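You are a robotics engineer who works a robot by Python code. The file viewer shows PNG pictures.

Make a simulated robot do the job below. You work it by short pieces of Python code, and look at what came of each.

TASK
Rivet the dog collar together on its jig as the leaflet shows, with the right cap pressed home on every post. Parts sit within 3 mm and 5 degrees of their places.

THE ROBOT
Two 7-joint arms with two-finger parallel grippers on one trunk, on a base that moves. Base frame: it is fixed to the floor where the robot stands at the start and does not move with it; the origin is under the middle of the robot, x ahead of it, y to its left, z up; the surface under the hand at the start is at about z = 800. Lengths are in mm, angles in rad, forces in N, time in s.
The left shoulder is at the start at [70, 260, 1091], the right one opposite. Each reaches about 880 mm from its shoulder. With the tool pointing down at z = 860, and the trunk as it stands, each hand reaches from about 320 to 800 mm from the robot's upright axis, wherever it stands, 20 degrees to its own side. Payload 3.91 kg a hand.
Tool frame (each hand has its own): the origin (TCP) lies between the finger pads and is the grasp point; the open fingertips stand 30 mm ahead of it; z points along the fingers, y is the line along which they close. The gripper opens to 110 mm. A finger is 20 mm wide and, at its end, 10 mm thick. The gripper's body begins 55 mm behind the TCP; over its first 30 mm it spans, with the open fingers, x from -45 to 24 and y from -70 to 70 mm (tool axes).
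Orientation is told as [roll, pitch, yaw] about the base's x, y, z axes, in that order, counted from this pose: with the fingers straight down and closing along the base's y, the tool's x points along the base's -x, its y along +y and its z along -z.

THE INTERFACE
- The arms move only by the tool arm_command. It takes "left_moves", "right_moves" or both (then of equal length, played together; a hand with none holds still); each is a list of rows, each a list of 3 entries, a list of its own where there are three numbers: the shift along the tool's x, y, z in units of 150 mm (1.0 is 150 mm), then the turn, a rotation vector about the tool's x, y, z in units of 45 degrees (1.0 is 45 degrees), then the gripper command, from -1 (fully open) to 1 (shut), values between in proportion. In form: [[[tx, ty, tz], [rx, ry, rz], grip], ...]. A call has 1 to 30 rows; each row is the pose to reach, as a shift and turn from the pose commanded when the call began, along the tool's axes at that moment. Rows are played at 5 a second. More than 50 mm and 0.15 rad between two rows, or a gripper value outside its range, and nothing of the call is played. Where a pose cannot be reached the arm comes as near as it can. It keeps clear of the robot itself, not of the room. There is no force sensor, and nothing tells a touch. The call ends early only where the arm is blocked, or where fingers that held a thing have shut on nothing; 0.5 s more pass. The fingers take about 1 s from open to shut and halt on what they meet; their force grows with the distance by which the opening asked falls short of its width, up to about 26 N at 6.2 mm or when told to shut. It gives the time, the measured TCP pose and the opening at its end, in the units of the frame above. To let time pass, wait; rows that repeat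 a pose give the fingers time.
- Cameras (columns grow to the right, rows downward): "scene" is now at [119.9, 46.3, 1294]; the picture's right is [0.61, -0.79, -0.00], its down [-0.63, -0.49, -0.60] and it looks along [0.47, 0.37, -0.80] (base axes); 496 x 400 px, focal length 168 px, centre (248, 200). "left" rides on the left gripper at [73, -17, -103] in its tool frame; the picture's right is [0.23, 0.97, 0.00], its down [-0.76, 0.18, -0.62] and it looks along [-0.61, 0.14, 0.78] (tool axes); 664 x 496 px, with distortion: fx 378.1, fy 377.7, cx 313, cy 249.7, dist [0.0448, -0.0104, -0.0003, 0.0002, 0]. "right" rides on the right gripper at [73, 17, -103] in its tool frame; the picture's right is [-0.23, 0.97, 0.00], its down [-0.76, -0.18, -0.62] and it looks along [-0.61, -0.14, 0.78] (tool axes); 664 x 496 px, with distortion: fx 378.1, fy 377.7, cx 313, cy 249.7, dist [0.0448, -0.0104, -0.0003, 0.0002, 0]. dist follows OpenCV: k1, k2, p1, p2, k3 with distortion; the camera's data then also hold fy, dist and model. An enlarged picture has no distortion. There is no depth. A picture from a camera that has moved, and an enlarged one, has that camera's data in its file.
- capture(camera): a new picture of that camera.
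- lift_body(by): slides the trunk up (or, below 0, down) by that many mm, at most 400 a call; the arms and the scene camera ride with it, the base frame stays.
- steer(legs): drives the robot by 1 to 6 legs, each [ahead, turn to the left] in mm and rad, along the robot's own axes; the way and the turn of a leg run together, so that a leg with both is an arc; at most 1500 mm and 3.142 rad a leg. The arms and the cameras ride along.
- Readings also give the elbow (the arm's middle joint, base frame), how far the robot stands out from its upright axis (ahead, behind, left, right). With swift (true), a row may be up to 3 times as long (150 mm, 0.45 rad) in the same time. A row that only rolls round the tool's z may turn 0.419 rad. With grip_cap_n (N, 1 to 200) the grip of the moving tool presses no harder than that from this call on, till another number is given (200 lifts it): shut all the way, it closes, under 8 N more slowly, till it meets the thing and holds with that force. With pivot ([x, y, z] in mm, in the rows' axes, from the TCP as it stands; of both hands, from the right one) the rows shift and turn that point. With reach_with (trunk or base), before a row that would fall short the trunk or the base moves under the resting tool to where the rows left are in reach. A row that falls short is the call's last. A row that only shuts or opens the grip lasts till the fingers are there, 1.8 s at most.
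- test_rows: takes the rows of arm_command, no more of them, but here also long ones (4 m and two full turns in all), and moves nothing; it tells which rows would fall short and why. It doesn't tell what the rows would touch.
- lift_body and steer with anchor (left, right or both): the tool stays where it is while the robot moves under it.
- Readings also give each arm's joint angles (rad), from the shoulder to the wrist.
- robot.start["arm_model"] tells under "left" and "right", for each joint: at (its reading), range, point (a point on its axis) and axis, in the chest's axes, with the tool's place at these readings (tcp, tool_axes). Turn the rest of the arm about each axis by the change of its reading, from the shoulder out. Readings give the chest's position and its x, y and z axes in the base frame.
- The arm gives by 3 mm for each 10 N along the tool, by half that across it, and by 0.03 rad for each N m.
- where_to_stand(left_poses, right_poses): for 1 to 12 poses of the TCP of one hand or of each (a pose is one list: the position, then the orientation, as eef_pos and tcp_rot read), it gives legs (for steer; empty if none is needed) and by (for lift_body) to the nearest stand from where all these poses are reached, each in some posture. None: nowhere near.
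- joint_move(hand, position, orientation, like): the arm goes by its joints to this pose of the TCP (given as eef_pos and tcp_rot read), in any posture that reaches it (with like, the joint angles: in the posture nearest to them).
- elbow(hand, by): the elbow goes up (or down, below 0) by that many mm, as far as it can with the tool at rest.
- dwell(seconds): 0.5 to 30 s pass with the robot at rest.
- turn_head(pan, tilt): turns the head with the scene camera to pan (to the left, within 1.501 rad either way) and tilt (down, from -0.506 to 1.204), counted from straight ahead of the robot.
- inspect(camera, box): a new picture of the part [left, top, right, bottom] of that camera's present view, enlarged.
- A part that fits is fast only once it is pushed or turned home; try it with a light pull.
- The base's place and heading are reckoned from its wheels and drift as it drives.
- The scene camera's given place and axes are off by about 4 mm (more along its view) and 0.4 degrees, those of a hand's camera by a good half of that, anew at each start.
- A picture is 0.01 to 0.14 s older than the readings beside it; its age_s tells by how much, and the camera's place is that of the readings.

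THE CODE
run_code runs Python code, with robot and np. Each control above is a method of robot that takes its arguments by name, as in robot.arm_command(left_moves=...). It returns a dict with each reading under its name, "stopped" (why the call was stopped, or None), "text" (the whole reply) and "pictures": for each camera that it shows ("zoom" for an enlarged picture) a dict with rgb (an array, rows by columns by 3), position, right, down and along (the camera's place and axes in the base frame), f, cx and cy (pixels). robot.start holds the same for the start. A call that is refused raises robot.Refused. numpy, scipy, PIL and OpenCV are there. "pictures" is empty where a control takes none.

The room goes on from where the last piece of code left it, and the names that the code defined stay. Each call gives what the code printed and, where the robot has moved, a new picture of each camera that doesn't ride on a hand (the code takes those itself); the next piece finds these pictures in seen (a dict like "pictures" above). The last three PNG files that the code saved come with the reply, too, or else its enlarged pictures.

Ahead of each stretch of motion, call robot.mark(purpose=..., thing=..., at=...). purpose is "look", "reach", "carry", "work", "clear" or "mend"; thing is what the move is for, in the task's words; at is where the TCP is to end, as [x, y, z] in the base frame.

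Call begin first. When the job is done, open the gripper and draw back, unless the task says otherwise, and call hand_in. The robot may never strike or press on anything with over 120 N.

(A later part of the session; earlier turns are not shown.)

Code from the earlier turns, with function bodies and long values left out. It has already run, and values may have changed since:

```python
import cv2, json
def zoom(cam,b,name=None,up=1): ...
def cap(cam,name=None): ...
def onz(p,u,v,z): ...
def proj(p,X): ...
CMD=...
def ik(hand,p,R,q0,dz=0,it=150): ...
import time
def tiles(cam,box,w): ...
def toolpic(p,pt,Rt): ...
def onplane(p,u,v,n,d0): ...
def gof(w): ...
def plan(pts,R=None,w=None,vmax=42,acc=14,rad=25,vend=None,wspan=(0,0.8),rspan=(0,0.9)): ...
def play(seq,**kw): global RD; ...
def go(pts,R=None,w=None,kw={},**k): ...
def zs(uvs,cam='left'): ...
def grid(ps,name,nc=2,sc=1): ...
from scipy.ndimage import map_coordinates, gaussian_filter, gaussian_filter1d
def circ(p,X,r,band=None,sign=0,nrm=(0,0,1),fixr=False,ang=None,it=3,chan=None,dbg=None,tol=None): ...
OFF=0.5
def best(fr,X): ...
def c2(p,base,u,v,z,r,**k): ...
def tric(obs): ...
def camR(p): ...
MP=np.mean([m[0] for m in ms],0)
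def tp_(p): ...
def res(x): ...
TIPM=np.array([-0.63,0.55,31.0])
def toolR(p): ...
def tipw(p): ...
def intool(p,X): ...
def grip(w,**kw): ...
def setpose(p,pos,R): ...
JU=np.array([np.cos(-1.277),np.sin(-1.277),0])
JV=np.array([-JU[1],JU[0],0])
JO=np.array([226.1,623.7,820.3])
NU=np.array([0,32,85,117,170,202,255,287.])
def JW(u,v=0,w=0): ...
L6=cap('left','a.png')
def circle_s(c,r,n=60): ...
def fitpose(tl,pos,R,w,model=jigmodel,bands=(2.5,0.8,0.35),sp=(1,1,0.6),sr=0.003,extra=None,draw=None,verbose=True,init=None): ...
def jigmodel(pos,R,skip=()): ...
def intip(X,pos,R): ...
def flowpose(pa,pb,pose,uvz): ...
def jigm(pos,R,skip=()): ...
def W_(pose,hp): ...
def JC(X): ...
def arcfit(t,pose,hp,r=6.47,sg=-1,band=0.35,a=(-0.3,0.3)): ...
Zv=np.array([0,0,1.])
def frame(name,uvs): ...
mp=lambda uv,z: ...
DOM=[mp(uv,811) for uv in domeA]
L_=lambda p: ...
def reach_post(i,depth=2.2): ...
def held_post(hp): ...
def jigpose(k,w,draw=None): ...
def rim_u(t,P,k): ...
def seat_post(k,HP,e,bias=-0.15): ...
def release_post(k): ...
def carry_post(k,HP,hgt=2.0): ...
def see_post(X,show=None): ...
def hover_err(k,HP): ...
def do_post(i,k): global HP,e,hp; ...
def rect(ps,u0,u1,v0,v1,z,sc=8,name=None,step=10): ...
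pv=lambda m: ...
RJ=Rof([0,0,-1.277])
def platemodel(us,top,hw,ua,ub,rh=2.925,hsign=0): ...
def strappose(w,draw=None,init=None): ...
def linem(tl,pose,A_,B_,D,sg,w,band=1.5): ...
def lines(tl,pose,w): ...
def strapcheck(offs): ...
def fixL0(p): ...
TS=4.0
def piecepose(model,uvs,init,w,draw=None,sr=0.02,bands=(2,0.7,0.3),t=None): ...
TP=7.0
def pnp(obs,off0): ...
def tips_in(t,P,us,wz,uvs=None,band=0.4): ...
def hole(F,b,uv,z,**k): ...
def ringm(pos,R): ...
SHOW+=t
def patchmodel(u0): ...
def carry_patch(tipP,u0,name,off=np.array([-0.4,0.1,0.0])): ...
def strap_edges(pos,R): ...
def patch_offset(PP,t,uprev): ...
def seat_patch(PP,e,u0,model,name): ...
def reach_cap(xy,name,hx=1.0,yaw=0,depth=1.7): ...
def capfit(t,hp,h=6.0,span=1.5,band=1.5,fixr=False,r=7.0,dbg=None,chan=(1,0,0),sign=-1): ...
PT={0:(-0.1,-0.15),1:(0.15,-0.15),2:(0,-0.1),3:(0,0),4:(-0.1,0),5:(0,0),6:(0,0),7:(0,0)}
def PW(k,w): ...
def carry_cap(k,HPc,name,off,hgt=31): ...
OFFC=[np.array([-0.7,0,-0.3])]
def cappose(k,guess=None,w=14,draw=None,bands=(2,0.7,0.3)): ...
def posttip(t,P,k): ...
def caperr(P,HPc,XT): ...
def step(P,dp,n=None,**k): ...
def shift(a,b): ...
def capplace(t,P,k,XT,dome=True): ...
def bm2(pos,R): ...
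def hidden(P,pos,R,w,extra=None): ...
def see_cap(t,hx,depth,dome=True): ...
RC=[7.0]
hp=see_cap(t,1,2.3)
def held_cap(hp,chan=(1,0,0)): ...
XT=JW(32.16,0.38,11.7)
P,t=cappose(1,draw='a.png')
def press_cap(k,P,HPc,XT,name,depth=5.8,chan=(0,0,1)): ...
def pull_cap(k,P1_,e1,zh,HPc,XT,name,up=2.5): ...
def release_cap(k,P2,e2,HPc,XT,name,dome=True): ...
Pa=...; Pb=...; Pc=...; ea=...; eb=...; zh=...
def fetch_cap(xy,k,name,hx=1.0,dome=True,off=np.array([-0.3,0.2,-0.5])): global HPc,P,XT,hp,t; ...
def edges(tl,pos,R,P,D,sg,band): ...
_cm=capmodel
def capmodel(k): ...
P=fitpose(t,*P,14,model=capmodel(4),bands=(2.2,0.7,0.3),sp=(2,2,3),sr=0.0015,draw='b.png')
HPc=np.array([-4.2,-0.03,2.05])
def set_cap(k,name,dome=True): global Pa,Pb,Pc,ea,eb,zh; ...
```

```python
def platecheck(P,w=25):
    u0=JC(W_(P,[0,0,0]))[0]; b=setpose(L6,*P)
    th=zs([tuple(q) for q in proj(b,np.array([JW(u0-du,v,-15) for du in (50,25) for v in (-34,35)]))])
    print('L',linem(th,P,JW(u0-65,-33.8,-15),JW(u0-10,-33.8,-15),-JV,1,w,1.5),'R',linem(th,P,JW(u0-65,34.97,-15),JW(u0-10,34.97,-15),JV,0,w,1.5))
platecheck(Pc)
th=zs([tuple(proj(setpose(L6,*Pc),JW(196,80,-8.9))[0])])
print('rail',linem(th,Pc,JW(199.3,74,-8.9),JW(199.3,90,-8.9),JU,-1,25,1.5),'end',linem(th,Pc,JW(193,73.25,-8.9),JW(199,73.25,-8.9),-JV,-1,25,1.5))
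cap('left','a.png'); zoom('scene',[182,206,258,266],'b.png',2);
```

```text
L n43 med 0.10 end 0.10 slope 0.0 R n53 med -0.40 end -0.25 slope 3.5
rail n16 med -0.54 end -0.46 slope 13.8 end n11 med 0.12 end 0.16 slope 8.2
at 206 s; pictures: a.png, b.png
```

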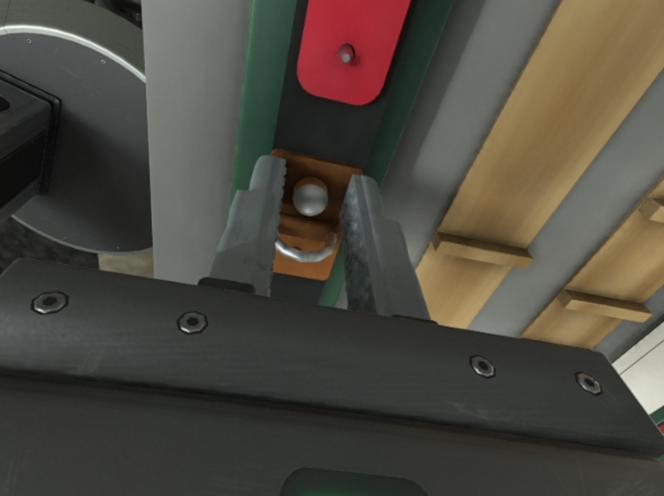

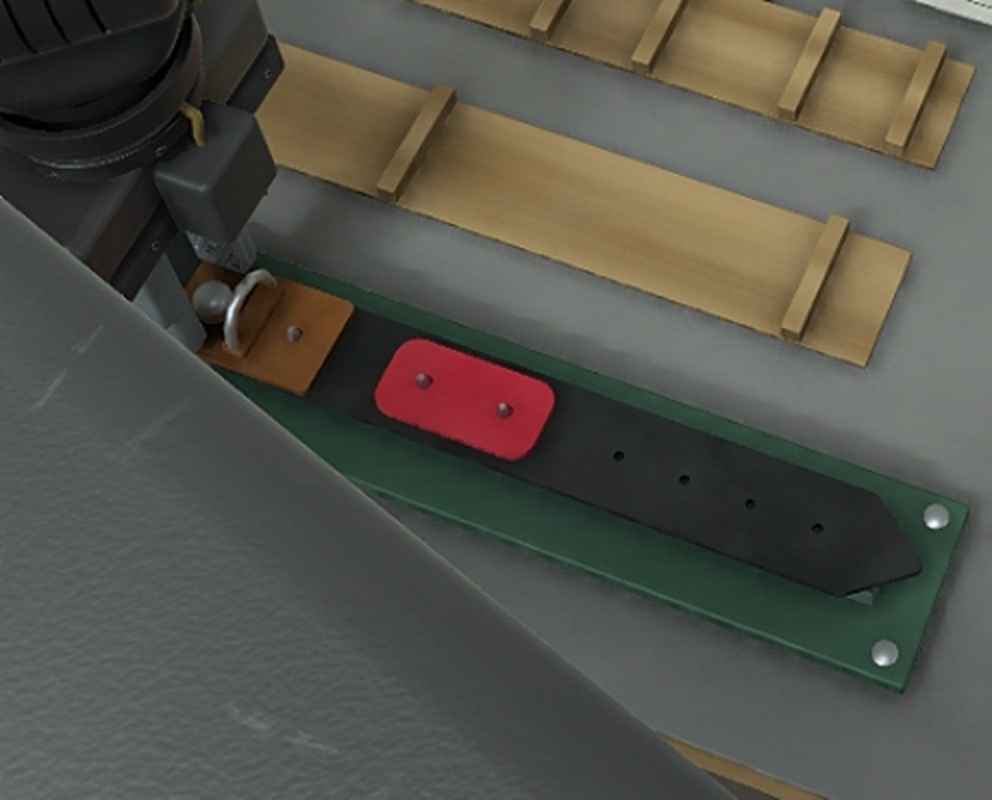

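```python
def held_cap(hp,chan=(1,0,0)):
    time.sleep(0.4); t=zs([(318,185)])[0]
    a=capfit(t,[hp[0],0,hp[2]],span=1.0,fixr=True,r=RC[0],chan=chan); assert a[2]>0.6
    dd=np.clip((-0.12-a[0][1])/0.134,-1.5,1.5)*0.45; C=MP-TIPM; q=a[0]+(a[0]-C)/(a[0][2]-C[2])*dd+[0,0,6]
    print('held',a,q); return q
e=fetch_cap(DOM[3]+1.3*JV[:2],5,'dome cap',hx=3); 
b=setpose(L6,*P); tq=zs([tuple(proj(b,JW(250,0,8))[0]),tuple(proj(b,JW(170,0,10))[0])]); grid(tq,'a.png')
capplace(tq[1],P,4,PW(4,11.7)); platecheck(P,14)
```

```text
t 210.7 cmd [573.043  84.081 837.3  ] read [572.4, 84.2, 837.5] [-0.002, 0.0, -1.28] w 25.1 q [1.25, 0.03, -1.902, 0.932, -1.108, -0.07, 1.234]
cap (array([ 2.168,  0.256, -3.8  ]), np.float64(6.978161967553336), np.float64(0.9666666666666667)) foot by size [1.639 0.388 3.169]
t 211.3 cmd [573.656  83.129 836.445] read [572.6, 82.7, 836.5] [-0.002, 0.0, -1.279] w 25.1 q [1.248, 0.024, -1.902, 0.923, -1.107, -0.068, 1.23]
cap (array([ 2.77 ,  0.392, -3.8  ]), np.float64(7.033880814635304), np.float64(0.9777777777777777)) foot by size [2.809 0.383 2.128]
t 212.1 cmd [573.656  83.129 836.445] read [573.1, 82.2, 836.4] [-0.002, 0.0, -1.28] w 12.7 q [1.246, 0.021, -1.902, 0.918, -1.107, -0.066, 1.229]
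held (array([ 3.263, -0.06 , -3.872]), 7.03, np.float64(0.8888888888888888)) [ 3.372 -0.087  1.925]
t 216.6 cmd [285.224 427.473 867.925] read [284.8, 427.2, 867.7] [-0.004, 0.0, -1.279] w 12.7 q [1.154, 1.248, -2.004, 2.133, -0.878, -0.525, 1.016]
fit [-1.064  0.012  0.307] [ 0.    -0.    -0.001] e-1:9 -0.008/0.008 e1:24 -0.005/0.012 end:40 -0.010/0.011
cap foot from home [-0.32  -1.013  7.507]
shoulder off post [-0.4   -0.248] r 7.041 q 0.97 foot [-0.345 -0.208] r 7.027 q 0.98
L n42 med 0.09 end 0.06 slope -0.9 R n52 med -0.34 end -0.36 slope -1.8
at 217 s; pictures: scene, b.png, a.png
```

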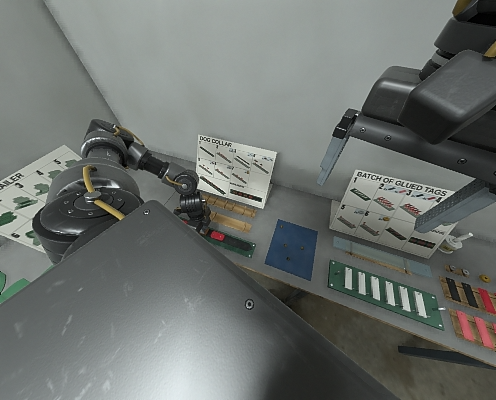

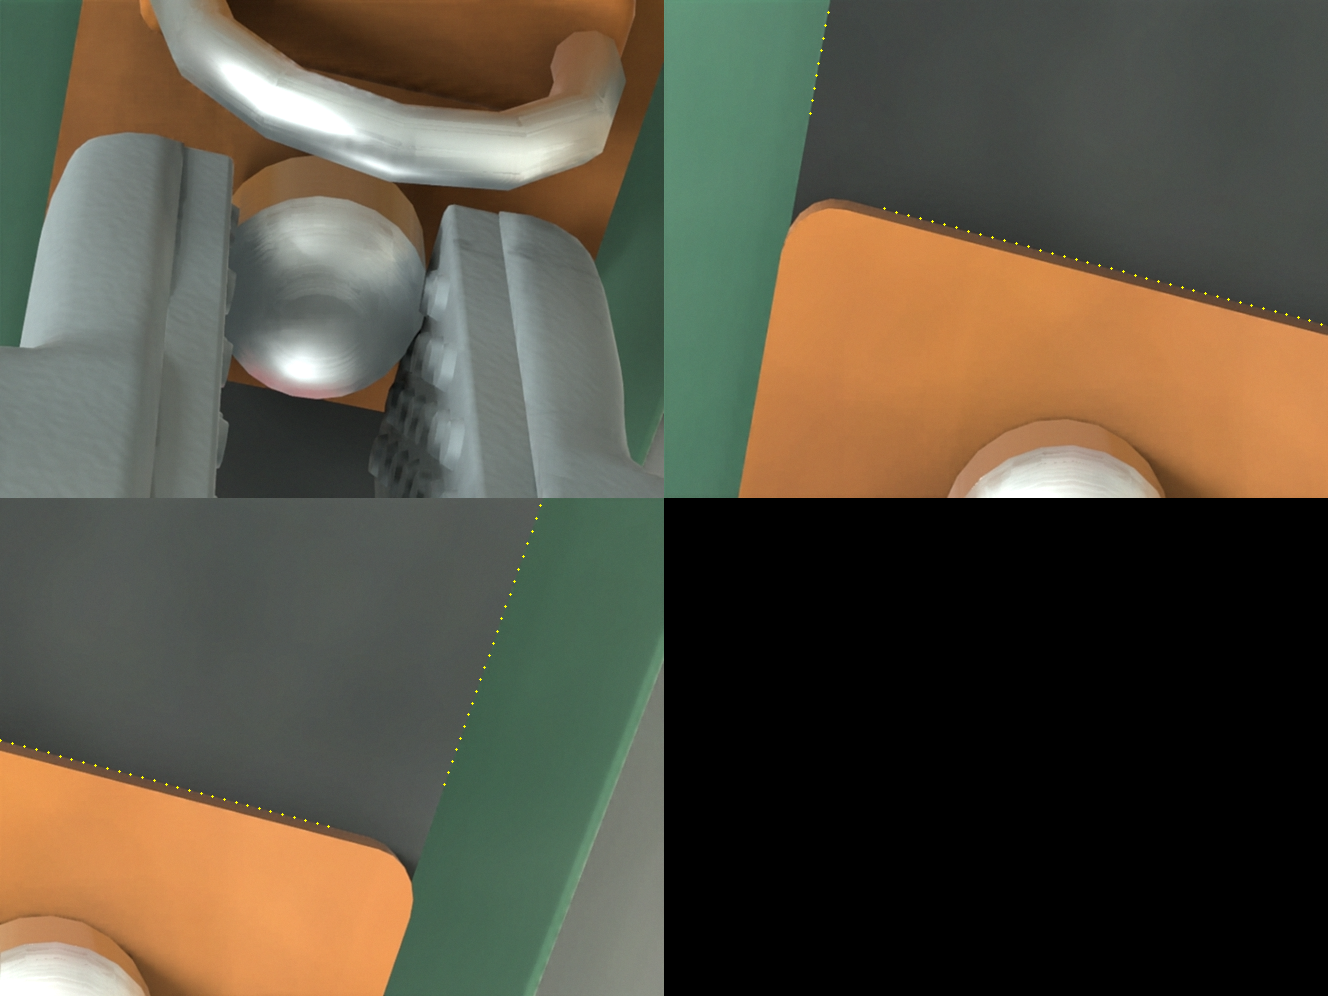

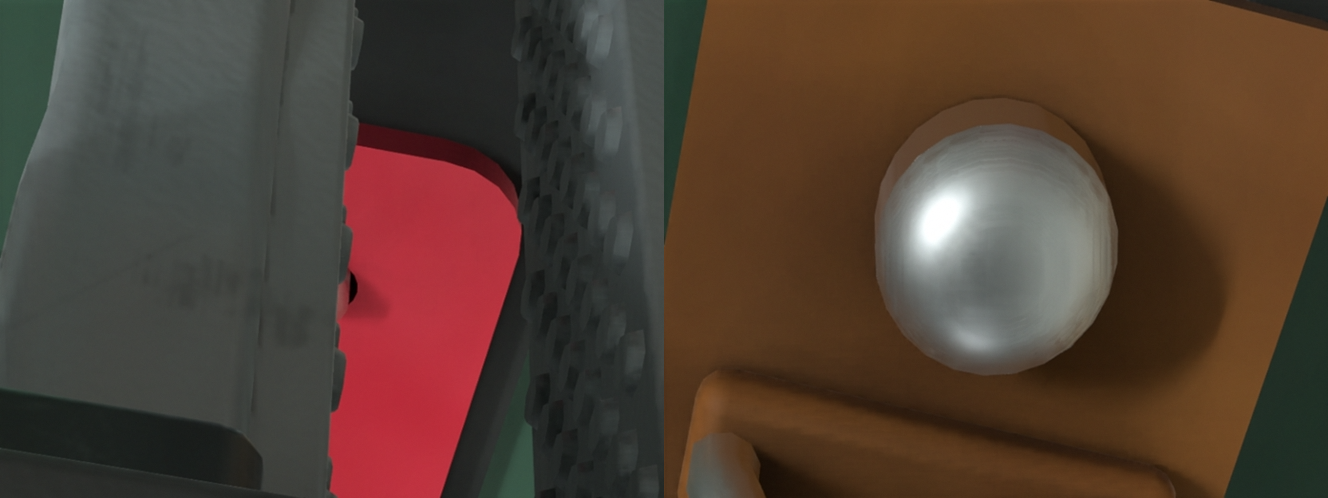

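```python
def set_cap(k,name,dome=True,up=2.0):
    global Pa,ea,zh,Pb,eb,Pc
    SHOW.clear()
    try:
        Pa,ea,zh=press_cap(k,P,HPc,XT,name,chan=(0,0,1) if dome else (0,1,0)); assert ea[2]<1.1; platecheck(Pa,14)
        Pb,eb=pull_cap(k,Pa,ea,zh,HPc,XT,name,up); platecheck(Pb,14); assert eb[2]-ea[2]<1.0
        Pc=release_cap(k,Pb,eb,HPc,XT,name,dome); platecheck(Pc)
    finally: grid(SHOW,'a.png',3,0.66)
PT[5]=(-0.25,-0.12); XT=PW(5,11.7)
_cm2=capmodel
def capmodel(k):
    P,D,s,l=_cm2(k)(0,0)
    if k==5:
        # the piece's own sides give more edge to fit; its sideways offset is taken from the hover picture
        m=l=='end'; us=np.arange(160,178,0.5)
        P=np.r_[P[m],[JW(u,RV+sg_*19,TP) for sg_ in (-1,1) for u in us]]; D=np.r_[D[m],[JV*sg_ for sg_ in (-1,1) for u in us]]; s=np.r_[s[m],np.zeros(2*len(us),int)]; l=np.r_[l[m],['e%d'%sg_ for sg_ in (-1,1) for u in us]]
    return lambda p,R:(P,D,s,l)
RV=0; Pr=fitpose(t,*P,14,model=capmodel(5),bands=(1.2,0.6,0.3),sp=(2,2,3),sr=0.0015); print(JC(Pr[0])-JC(P[0])); RV=-(JC(Pr[0])-JC(P[0]))[1]
set_cap(5,'dome cap')
```

```text
fit [ 0.153  0.002 -0.255] [ 0. -0. -0.] e-1:22 0.004/0.008 e1:5 0.007/0.007 end:40 0.004/0.010
[ 0.042  0.146 -0.255]
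cap foot from home [-0.15  -0.893  7.507]
t 218.4 cmd [285.853 427.553 854.618] read [286.4, 427.2, 861.7] [0.0, 0.002, -1.279] w 12.7 q [1.131, 1.236, -2.002, 2.105, -0.852, -0.529, 0.995]
fit [ 0.16  -0.028 -0.227] [ 0.    -0.    -0.001] e-1:19 0.005/0.010 e1:1 0.001/0.001 end:40 -0.008/0.010
cap foot from home [ 0.074  0.143 -0.227]
slip along the ray 0.79 q 0.36
L n43 med 0.17 end 0.20 slope 0.9 R n53 med -0.46 end -0.43 slope 0.1
t 219.4 cmd [285.853 427.553 862.191] read [285.2, 427.8, 862.7] [-0.004, 0.0, -1.279] w 12.7 q [1.136, 1.239, -1.998, 2.114, -0.86, -0.525, 1.0]
fit [ 0.25  -0.209 -0.031] [ 0.    -0.    -0.001] e-1:20 0.007/0.008 e1:2 0.000/0.000 end:40 -0.007/0.014
cap foot from home [0.346 0.32  0.241]
ROSE under pull 0.47
L n42 med -0.13 end -0.13 slope -0.2 R n52 med -0.54 end -0.58 slope -1.2
t 219.9 cmd [285.853 427.553 862.191] read [285.3, 428.0, 863.8] [-0.004, 0.0, -1.279] w 24.4 q [1.138, 1.243, -1.998, 2.115, -0.864, -0.524, 1.0]
fit [-0.119  0.027 -0.018] [ 0. -0. -0.] e-1:21 -0.004/0.012 e1:3 -0.000/0.000 end:40 -0.006/0.008
cap foot from home [0.285 0.211 2.024]
SPRANG on release 1.78
shoulder off post [0.334 0.312] r 7.032 q 0.70 foot [0.133 0.428] r 7.010 q 0.49
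L n43 med -0.13 end -0.14 slope -0.5 R n53 med -0.26 end -0.26 slope -1.3
at 220 s; pictures: scene, a.png
```

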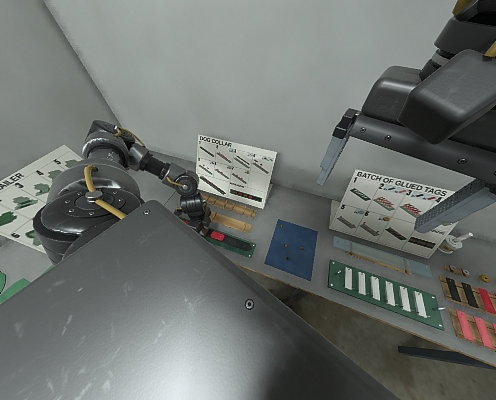

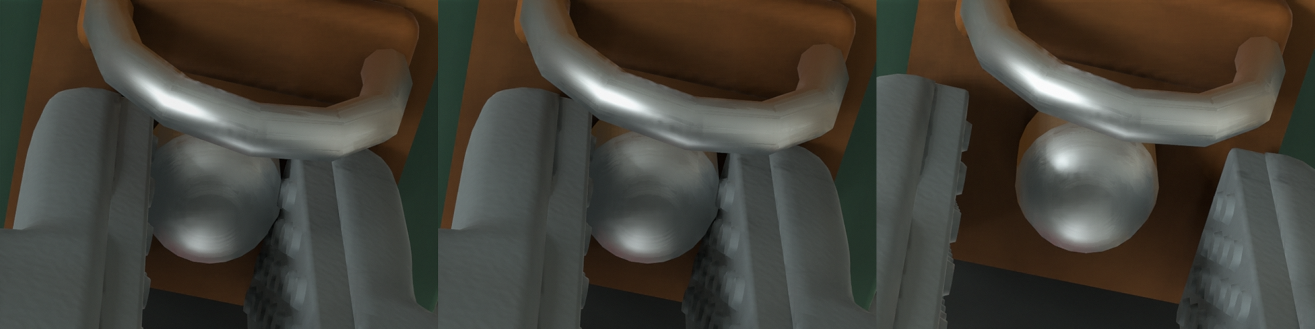

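```python
RC[0]=7.045
e=fetch_cap(np.array([419.3,53.0]),2,'spike cap',hx=0,dome=False,off=np.array([-0.6,0.3,-0.5])); grid(SHOW,'a.png')
b=setpose(L6,*P); tq=zs([tuple(proj(b,JW(32,0,10))[0])]); capplace(tq[0],P,1,JW(32,0,11.7)); platecheck(P,14)
```

```text
t 223.6 cmd [418.359  54.209 837.3  ] read [418.9, 53.5, 837.0] [-0.004, 0.0, -1.279] w 24.4 q [1.229, 0.091, -1.974, 1.585, -1.14, -0.351, 1.78]
cap (array([-1.432,  0.865, -3.8  ]), np.float64(7.04983981916576), np.float64(1.0)) foot by size [-1.38   0.853  2.11 ]
t 224.4 cmd [418.359  54.209 837.3  ] read [418.7, 53.8, 837.5] [-0.005, 0.001, -1.276] w 12.8 q [1.229, 0.093, -1.974, 1.587, -1.14, -0.349, 1.78]
held (array([-1.529,  0.072, -3.89 ]), 7.045, np.float64(0.8222222222222222)) [-1.158 -0.015  1.466]
t 228.7 cmd [250.179 543.431 867.466] read [250.3, 543.1, 866.9] [0.001, 0.004, -1.279] w 12.8 q [1.176, 1.508, -2.077, 1.953, -0.705, -0.325, 0.595]
fit [ 0.096 -1.197 -0.044] [ 0.    -0.    -0.001] e-1:30 0.007/0.011 e1:30 -0.008/0.018 end:31 -0.004/0.011
cap foot from home [ 1.174 -0.256  7.156]
shoulder off post [ 0.51  -0.043] r 7.038 q 0.93 foot [0.611 0.018] r 7.071 q 0.86
L n43 med -0.01 end -0.02 slope 0.1 R n53 med -0.29 end -0.16 slope 3.3
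at 229 s; pictures: scene, b.png, a.png
```

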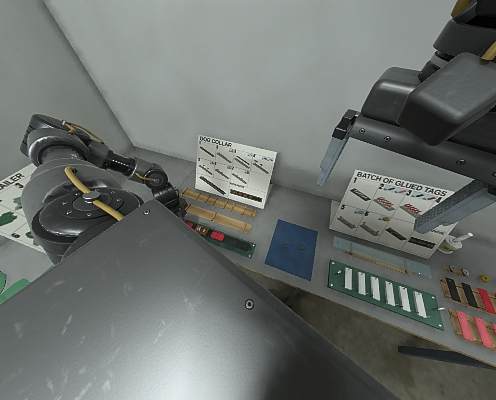

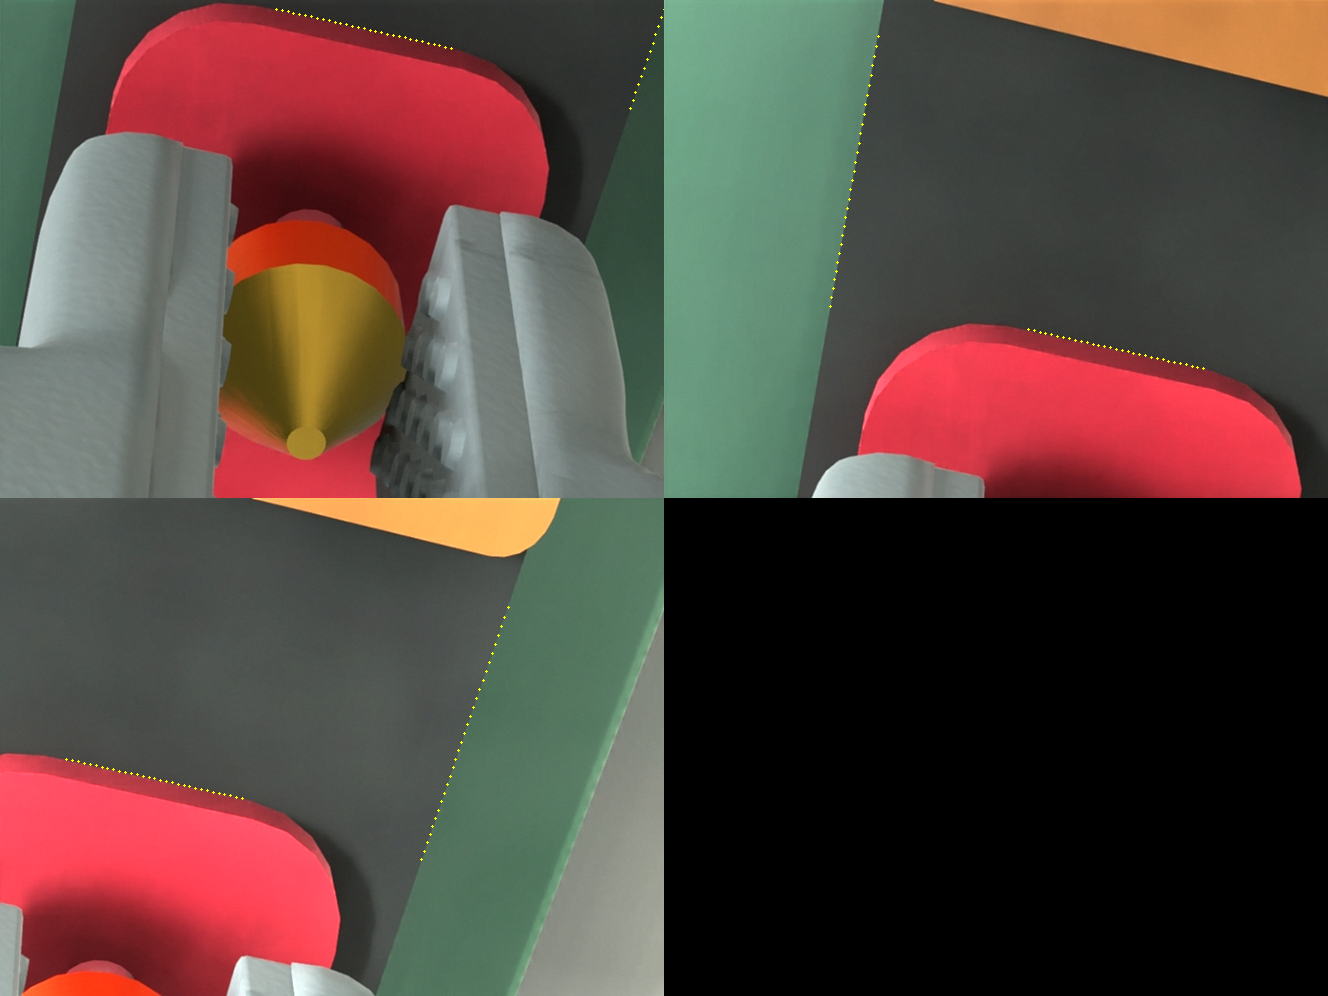

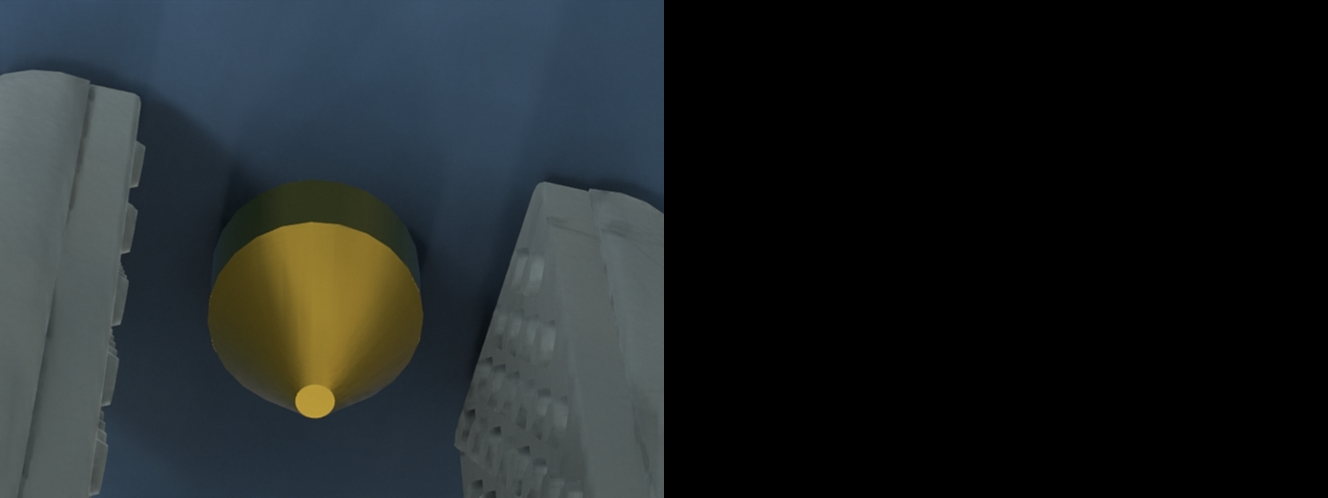

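```python
def capplace(t,P,k,XT,dome=True):
    a0=np.pi+0.23-1.277; tt=setpose(t,*P)
    s=circ(tt,np.r_[XT[:2],JO[2]+13],6.99,sign=-1,chan=(0,0,1) if dome else (-0.6,1,0),band=1.0,ang=(a0-1.5,a0+1.5))
    f=circ(tt,np.r_[XT[:2],JO[2]+7],6.97,sign=0,chan=(1,0,0),band=0.9,ang=(a0-1.3,a0+1.3))
    print('shoulder off post',JC(s[0])[:2]-JC(XT)[:2],'r %.3f q %.2f'%s[1:],'foot',JC(f[0])[:2]-JC(XT)[:2],'r %.3f q %.2f'%f[1:])
    if not dome:
        g=circ(tt,np.r_[s[0][:2],JO[2]+23],1.22,sign=0,band=0.6,chan=(0,1,0)); print('  point',JC(g[0])[:2]-JC(XT)[:2],'r %.3f q %.2f'%g[1:])
def set_cap(k,name,dome=True,up=2.0):
    global Pa,ea,zh,Pb,eb,Pc
    SHOW.clear()
    try:
        Pa,ea,zh=press_cap(k,P,HPc,XT,name,chan=(0,0,1) if dome else (-0.6,1,0)); assert ea[2]<1.2; platecheck(Pa,14)
        Pb,eb=pull_cap(k,Pa,ea,zh,HPc,XT,name,up); platecheck(Pb,14); assert eb[2]-ea[2]<1.0
        Pc=release_cap(k,Pb,eb,HPc,XT,name,dome); platecheck(Pc)
    finally: grid(SHOW,'a.png',3,0.66)
PT[2]=(0.3,-0.1); PT[3]=(0.3,0); XT=PW(2,11.7)
set_cap(2,'spike cap',False)
tq=zs([tuple(proj(setpose(L6,*Pc),JW(117,0,10))[0])]); grid(tq,'b.png'); X3=posttip(tq[0],Pc,3)
```

```text
cap foot from home [ 1.004 -0.306  7.156]
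t 230.6 cmd [250.181 544.165 854.509] read [248.3, 544.2, 859.7] [0.003, 0.004, -1.278] w 12.8 q [1.152, 1.491, -2.084, 1.929, -0.668, -0.323, 0.583]
fit [-0.41   0.135 -0.015] [ 0.    -0.    -0.001] e-1:30 -0.006/0.011 e1:30 -0.001/0.027 end:31 -0.004/0.031
cap foot from home [-0.246 -0.354 -0.015]
slip along the ray 0.51 q 0.82
L n43 med 0.00 end -0.08 slope -1.1 R n53 med -0.21 end -0.09 slope 4.0
t 231.8 cmd [250.181 544.165 862.294] read [249.3, 543.4, 861.4] [0.0, 0.005, -1.279] w 12.7 q [1.154, 1.494, -2.079, 1.936, -0.681, -0.325, 0.59]
fit [-0.073  0.291 -0.328] [ 0.    -0.    -0.001] e-1:30 -0.006/0.011 e1:30 0.006/0.018 end:31 -0.001/0.016
cap foot from home [-0.544 -0.343  0.157]
ROSE under pull 0.17
L n43 med -0.17 end -0.21 slope -0.4 R n53 med -0.18 end -0.06 slope 3.5
t 232.3 cmd [250.181 544.165 862.294] read [250.7, 542.8, 861.9] [-0.001, 0.005, -1.279] w 24.6 q [1.155, 1.494, -2.077, 1.937, -0.686, -0.325, 0.592]
fit [ 0.321 -0.652 -0.612] [ 0.    -0.    -0.001] e-1:30 -0.005/0.012 e1:30 0.003/0.020 end:31 0.002/0.019
cap foot from home [ 0.175 -0.227  1.345]
SPRANG on release 1.19
shoulder off post [-0.169 -0.337] r 7.043 q 1.00 foot [-0.137 -0.307] r 7.003 q 1.00
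  point [-0.149 -0.365] r 1.228 q 0.80
L n42 med -0.19 end -0.21 slope -0.7 R n52 med -0.09 end 0.04 slope 3.7
post tip [116.729  -0.076  11.7  ] 0.91
at 232 s; pictures: scene, a.png, b.png
```

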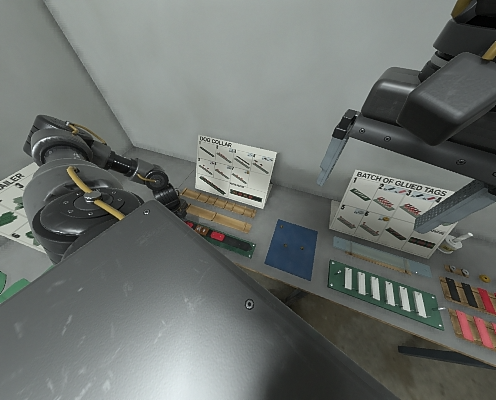

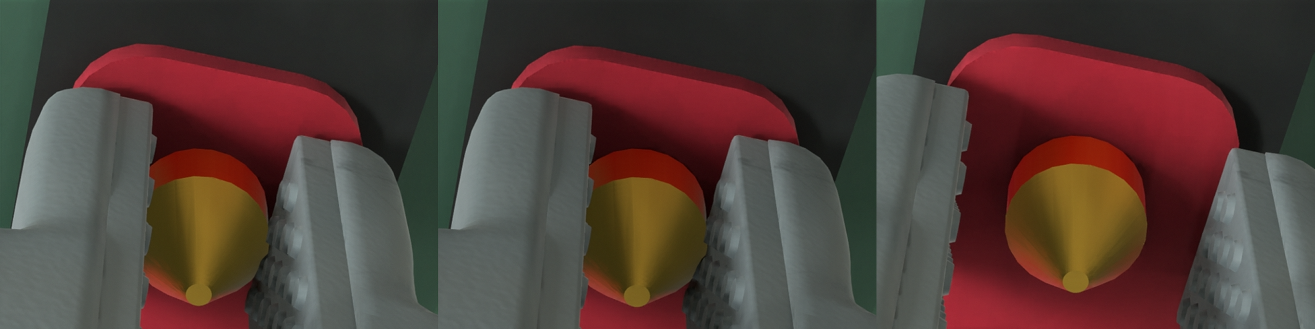

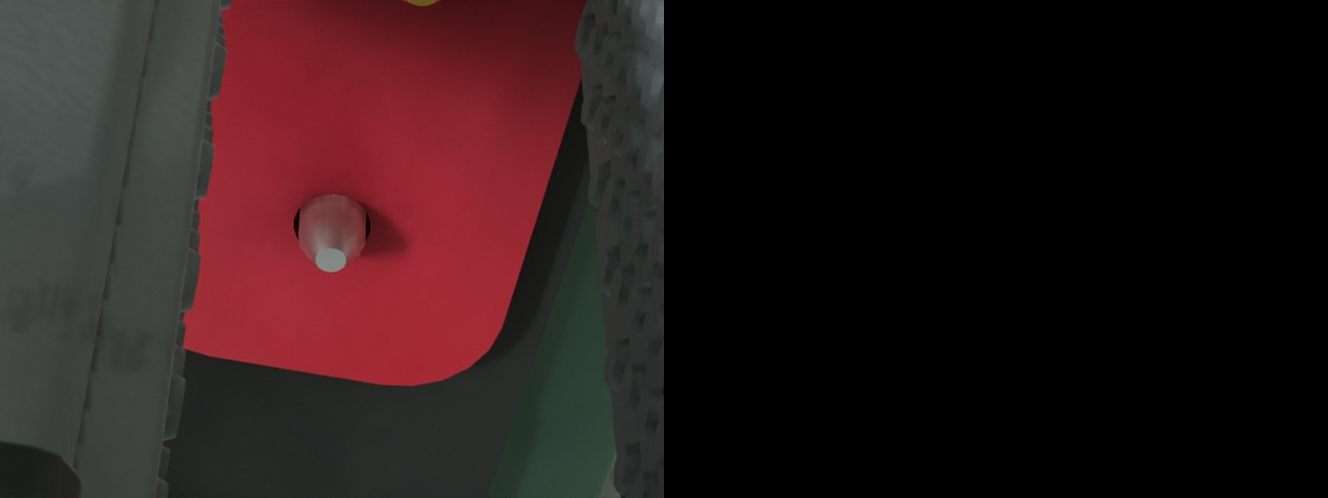

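```python
_cm3=capmodel
def capmodel(k):
    P,D,s,l=_cm3(k)(0,0)
    if k in (3,7):
        us=np.arange(NU[k]-44,NU[k]-12,0.7)
        P=np.r_[P,[JW(u,g*19,TS) for g in (-1,1) for u in us]]; D=np.r_[D,[JV*g for g in (-1,1) for u in us]]; s=np.r_[s,np.zeros(2*len(us),int)]; l=np.r_[l,['e%d'%g for g in (-1,1) for u in us]]
    return lambda p,R:(P,D,s,l)
PT[3]=(-0.15,-0.08)
e=fetch_cap(np.array([465.6,93.7]),3,'spike cap',hx=0.5,dome=False,off=np.array([-0.5,0.1,-0.5]))
tq=zs([tuple(proj(setpose(L6,*P),JW(85,0,14))[0])]); capplace(tq[0],P,2,PW(2,11.7),False)
assert np.hypot(*e[:2])<1.6 and abs(e[2]-7.2)<1.6
set_cap(3,'spike cap',False,up=2.2)
```

```text
t 236.4 cmd [464.804  94.431 837.3  ] read [463.0, 93.3, 839.1] [-0.001, 0.005, -1.279] w 24.6 q [1.251, 0.183, -1.951, 1.51, -1.115, -0.293, 1.613]
cap (array([ 0.447,  1.676, -3.8  ]), np.float64(6.92753332927204), np.float64(0.9333333333333333)) foot by size [-0.79   2.002  4.411]
t 237.0 cmd [466.636  93.907 835.451] read [466.7, 93.3, 835.2] [-0.001, 0.005, -1.279] w 24.6 q [1.248, 0.178, -1.953, 1.491, -1.108, -0.29, 1.599]
cap (array([-0.444, -0.51 , -3.8  ]), np.float64(7.0759173456163325), np.float64(1.0)) foot by size [-0.121 -0.584  1.63 ]
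t 237.8 cmd [466.636  93.907 835.451] read [466.8, 93.3, 835.5] [-0.001, 0.005, -1.279] w 12.6 q [1.248, 0.18, -1.951, 1.491, -1.108, -0.288, 1.599]
held (array([-0.105, -0.036, -4.37 ]), 7.045, np.float64(0.8222222222222222)) [ 0.055 -0.074  1.347]
t 241.9 cmd [259.74  512.146 867.347] read [259.6, 514.5, 867.6] [-0.001, 0.005, -1.279] w 12.6 q [1.178, 1.45, -2.066, 2.009, -0.744, -0.382, 0.695]
fit [ 0.047  1.63  -0.059] [ 0.     0.    -0.003] e-1:40 0.005/0.012 e1:47 -0.004/0.030 end:31 0.007/0.029
cap foot from home [-1.547  0.517  7.141]
shoulder off post [-0.23  -0.396] r 7.050 q 1.00 foot [-0.207 -0.369] r 6.993 q 0.99
  point [-0.245 -0.446] r 1.223 q 0.69
Traceback (most recent call last):
  File "code94", line 12, in <module>
    assert np.hypot(*e[:2])<1.6 and abs(e[2]-7.2)<1.6
           ^^^^^^^^^^^^^^^^^^^^^^^^^^^^^^^^^^^^^^^^^^
AssertionError
at 242 s; pictures: scene, b.png
```

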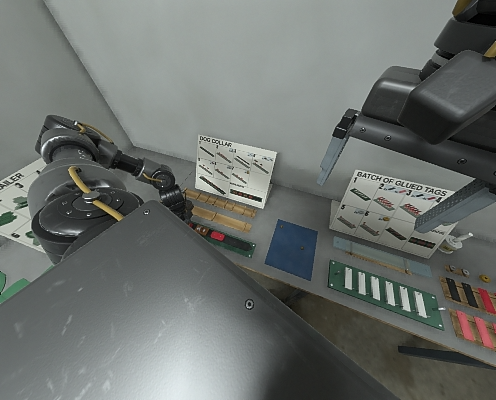

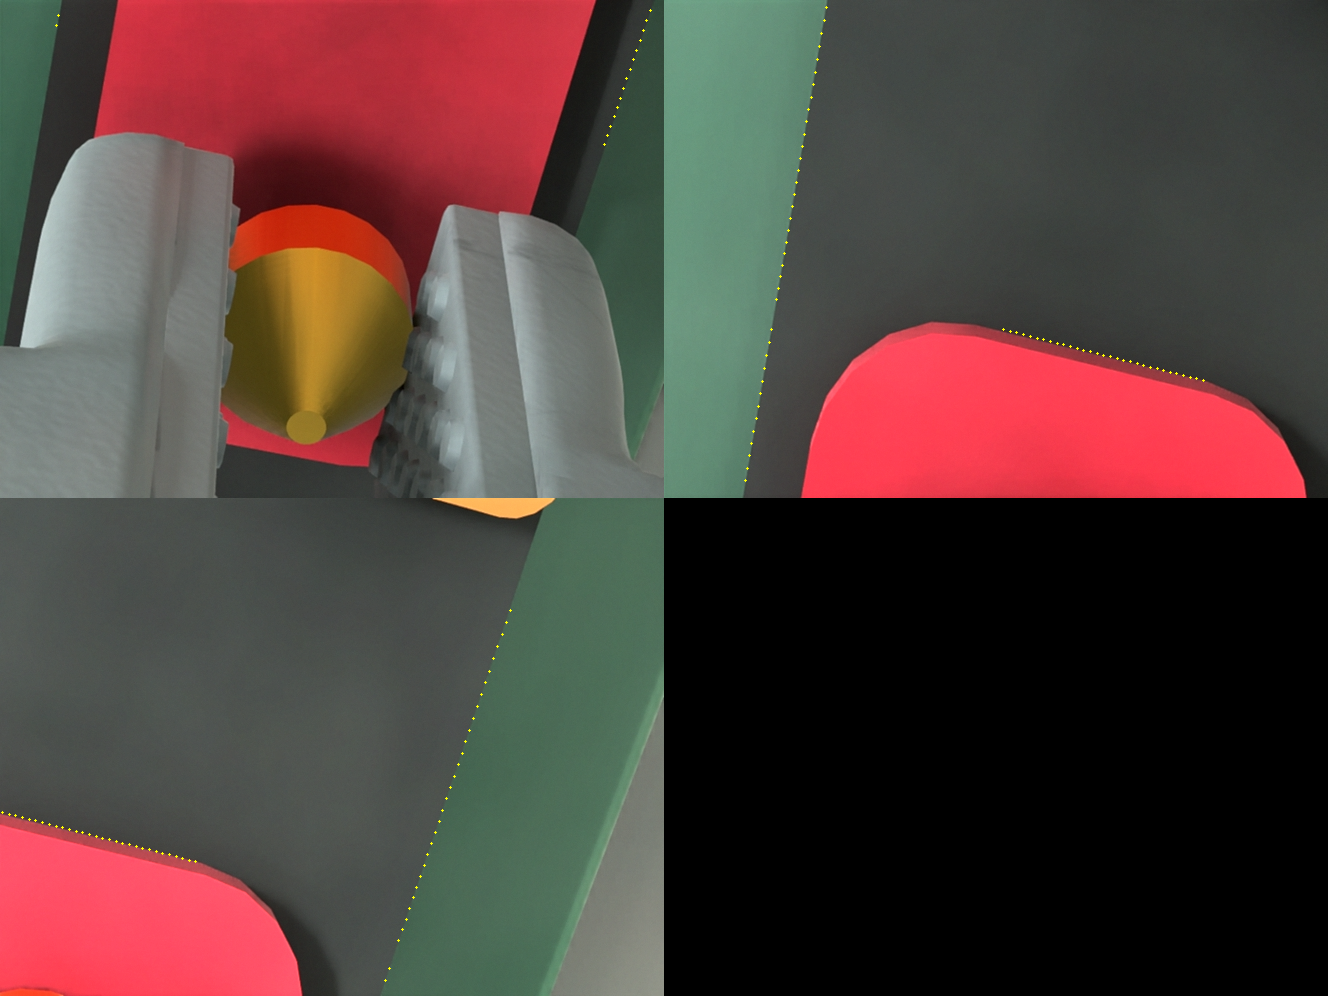

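```python
def refine(k):
    global P,t,e
    g=step(P,-(JU*e[0]+JV*e[1])*0.7-Zv*(e[2]-6.0),n=(0.5,1)); P,t=cappose(k,g); e=caperr(P,HPc,XT)
refine(3); assert np.hypot(*e[:2])<1.3
set_cap(3,'spike cap',False,up=2.2)
```

```text
t 242.7 cmd [259.707 511.005 866.207] read [260.5, 512.2, 866.1] [-0.001, 0.005, -1.279] w 12.6 q [1.175, 1.445, -2.066, 2.011, -0.742, -0.387, 0.7]
fit [ 0.288 -0.744  0.354] [ 0.     0.    -0.002] e-1:38 0.003/0.009 e1:47 -0.001/0.027 end:31 0.008/0.028
cap foot from home [0.344 0.215 6.354]
cap foot from home [0.344 0.215 6.354]
t 244.6 cmd [259.493 511.192 854.052] read [258.4, 511.0, 859.8] [0.002, 0.007, -1.28] w 12.7 q [1.225, 1.424, -2.157, 1.991, -0.696, -0.389, 0.696]
fit [-0.435 -0.128 -0.305] [ 0.     0.    -0.002] e-1:41 0.001/0.010 e1:38 0.003/0.024 end:31 -0.006/0.036
cap foot from home [ 0.006 -0.454 -0.305]
slip along the ray 0.46 q 0.83
L n43 med 0.92 end 0.93 slope -0.7 R n53 med -0.11 end -0.08 slope -1.0
t 245.6 cmd [259.493 511.192 861.747] read [259.8, 511.3, 861.7] [-0.004, 0.005, -1.279] w 12.2 q [1.229, 1.428, -2.152, 1.998, -0.709, -0.387, 0.7]
fit [ 0.068  0.007 -0.403] [ 0.     0.    -0.002] e-1:42 0.003/0.015 e1:39 -0.000/0.024 end:31 -0.008/0.043
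cap foot from home [ 0.023 -0.387 -0.207]
ROSE under pull 0.10
L n43 med 0.80 end 0.80 slope -0.2 R n53 med -0.23 end -0.21 slope -0.9
t 246.4 cmd [259.493 511.192 861.747] read [261.4, 511.3, 861.1] [-0.001, -0.003, -1.281] w 24.4 q [1.227, 1.435, -2.15, 1.998, -0.7, -0.38, 0.691]
fit [ 0.604 -1.023 -0.615] [ 0.     0.    -0.002] e-1:38 0.006/0.012 e1:41 -0.002/0.019 end:31 -0.000/0.005
cap foot from home [ 1.182 -0.106  0.977]
SPRANG on release 1.18
shoulder off post [ 0.204 -0.368] r 7.050 q 1.00 foot [ 0.201 -0.349] r 7.013 q 1.00
  point [ 0.241 -0.396] r 1.225 q 0.78
L n43 med 1.01 end 0.99 slope -3.0 R n53 med -0.32 end -0.33 slope -3.1
at 246 s; pictures: scene, a.png
```

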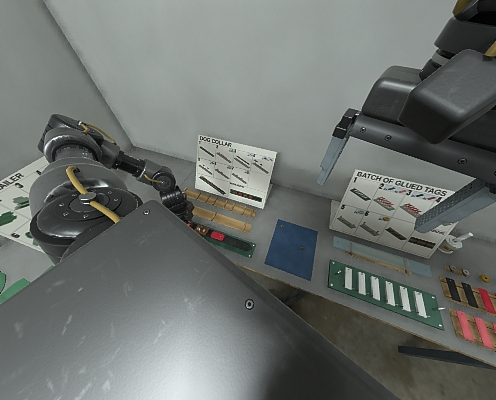

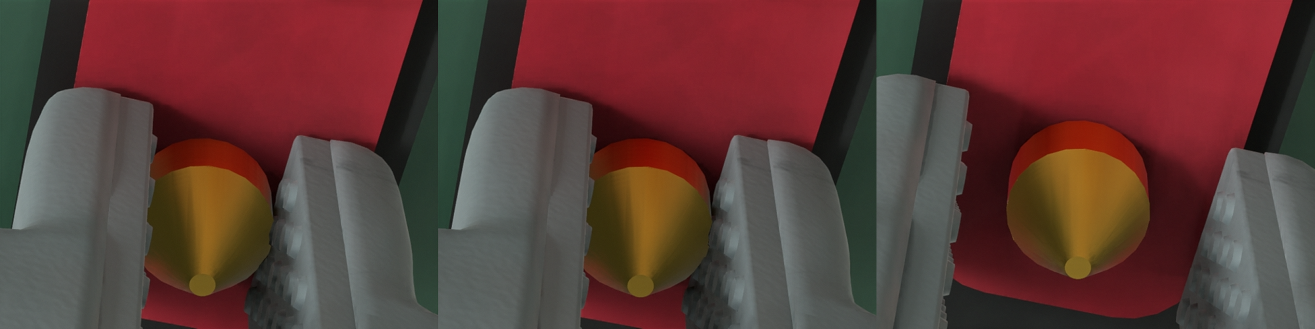

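```python
e=fetch_cap(np.array([541.3,156.0]),6,'spike cap',hx=0.5,dome=False,off=np.array([-0.2,0.1,-0.6]))
tq=zs([tuple(proj(setpose(L6,*P),JW(202,0,10))[0])]); capplace(tq[0],P,5,PW(5,11.7)); grid(tq,'c.png')
assert np.hypot(*e[:2])<2.5 and abs(e[2]-7.2)<1.8
if np.hypot(*e[:2])>1.35: refine(6)
assert np.hypot(*e[:2])<1.35
set_cap(6,'spike cap',False,up=2.2)
tq=zs([tuple(proj(setpose(L6,*Pc),JW(287,0,10))[0])]); X7=posttip(tq[0],Pc,7)
```

```text
t 250.3 cmd [540.504 156.731 837.3  ] read [539.5, 155.8, 835.7] [-0.002, -0.003, -1.281] w 24.4 q [1.281, 0.26, -1.951, 1.274, -1.051, -0.145, 1.323]
cap (array([ 0.442, -0.205, -3.8  ]), np.float64(7.035922528384974), np.float64(1.0)) foot by size [ 0.348 -0.183  2.368]
t 251.0 cmd [540.504 156.731 837.3  ] read [539.7, 156.1, 835.8] [-0.002, -0.005, -1.281] w 12.9 q [1.283, 0.26, -1.951, 1.274, -1.051, -0.143, 1.321]
held (array([ 0.158, -0.087, -3.632]), 7.045, np.float64(0.8444444444444444)) [ 0.219 -0.102  2.258]
t 254.2 cmd [299.481 380.173 868.358] read [297.8, 381.0, 868.6] [0.0, -0.001, -1.28] w 12.9 q [1.211, 1.094, -2.061, 2.171, -0.932, -0.574, 1.22]
fit [-2.045  0.328  0.032] [ 0.     0.    -0.001] e-1:30 -0.002/0.011 e1:30 -0.003/0.016 end:31 -0.003/0.004
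cap foot from home [-0.907 -1.863  7.232]
shoulder off post [-0.917 -0.59 ] r 6.743 q 0.77 foot [-0.05   0.201] r 7.016 q 0.86
t 255.0 cmd [300.913 379.943 867.126] read [300.3, 379.7, 867.7] [0.0, 0.001, -1.28] w 12.9 q [1.211, 1.091, -2.059, 2.166, -0.932, -0.571, 1.22]
fit [ 0.648 -0.414  0.398] [ 0.     0.    -0.001] e-1:30 0.006/0.012 e1:30 -0.005/0.014 end:31 0.004/0.007
cap foot from home [ 0.315 -0.059  6.398]
cap foot from home [ 0.315 -0.059  6.398]
t 257.0 cmd [300.889 380.166 854.929] read [300.3, 379.7, 860.9] [0.002, 0.001, -1.28] w 12.8 q [1.189, 1.084, -2.056, 2.142, -0.908, -0.576, 1.194]
fit [ 0.288 -0.406 -0.841] [ 0.    -0.    -0.001] e-1:30 0.002/0.025 e1:30 -0.000/0.019 end:31 0.014/0.016
cap foot from home [ 0.473  0.158 -0.841]
slip along the ray 0.53 q 0.88
L n43 med 0.26 end 0.19 slope -3.2 R n53 med -0.50 end -0.27 slope 8.8
t 258.1 cmd [300.889 380.166 862.088] read [301.2, 379.8, 862.2] [-0.002, 0.0, -1.279] w 12.7 q [1.192, 1.089, -2.054, 2.15, -0.915, -0.574, 1.201]
fit [-0.081  0.474 -0.209] [ 0.     0.    -0.001] e-1:30 0.001/0.009 e1:30 -0.002/0.019 end:31 -0.002/0.003
cap foot from home [-0.001  0.215 -0.55 ]
ROSE under pull 0.29
L n43 med -0.10 end -0.13 slope -1.6 R n53 med -0.75 end -0.51 slope 7.0
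t 258.9 cmd [300.889 380.166 862.088] read [301.5, 379.4, 862.2] [-0.004, 0.0, -1.279] w 25.0 q [1.192, 1.087, -2.054, 2.149, -0.916, -0.572, 1.201]
fit [ 0.271 -0.312 -0.617] [ 0.    -0.    -0.001] e-1:30 -0.007/0.010 e1:30 -0.001/0.002 end:31 0.002/0.019
cap foot from home [0.378 0.384 0.633]
SPRANG on release 1.18
shoulder off post [0.25  0.018] r 7.047 q 1.00 foot [0.289 0.061] r 7.012 q 1.00
  point [ 0.273 -0.024] r 1.229 q 0.77
L n42 med 0.03 end 0.01 slope -1.3 R n52 med -0.26 end -0.17 slope 3.6
post tip [287.15   -0.021  11.7  ] 0.94
at 259 s; pictures: scene, b.png, c.png, a.png
```

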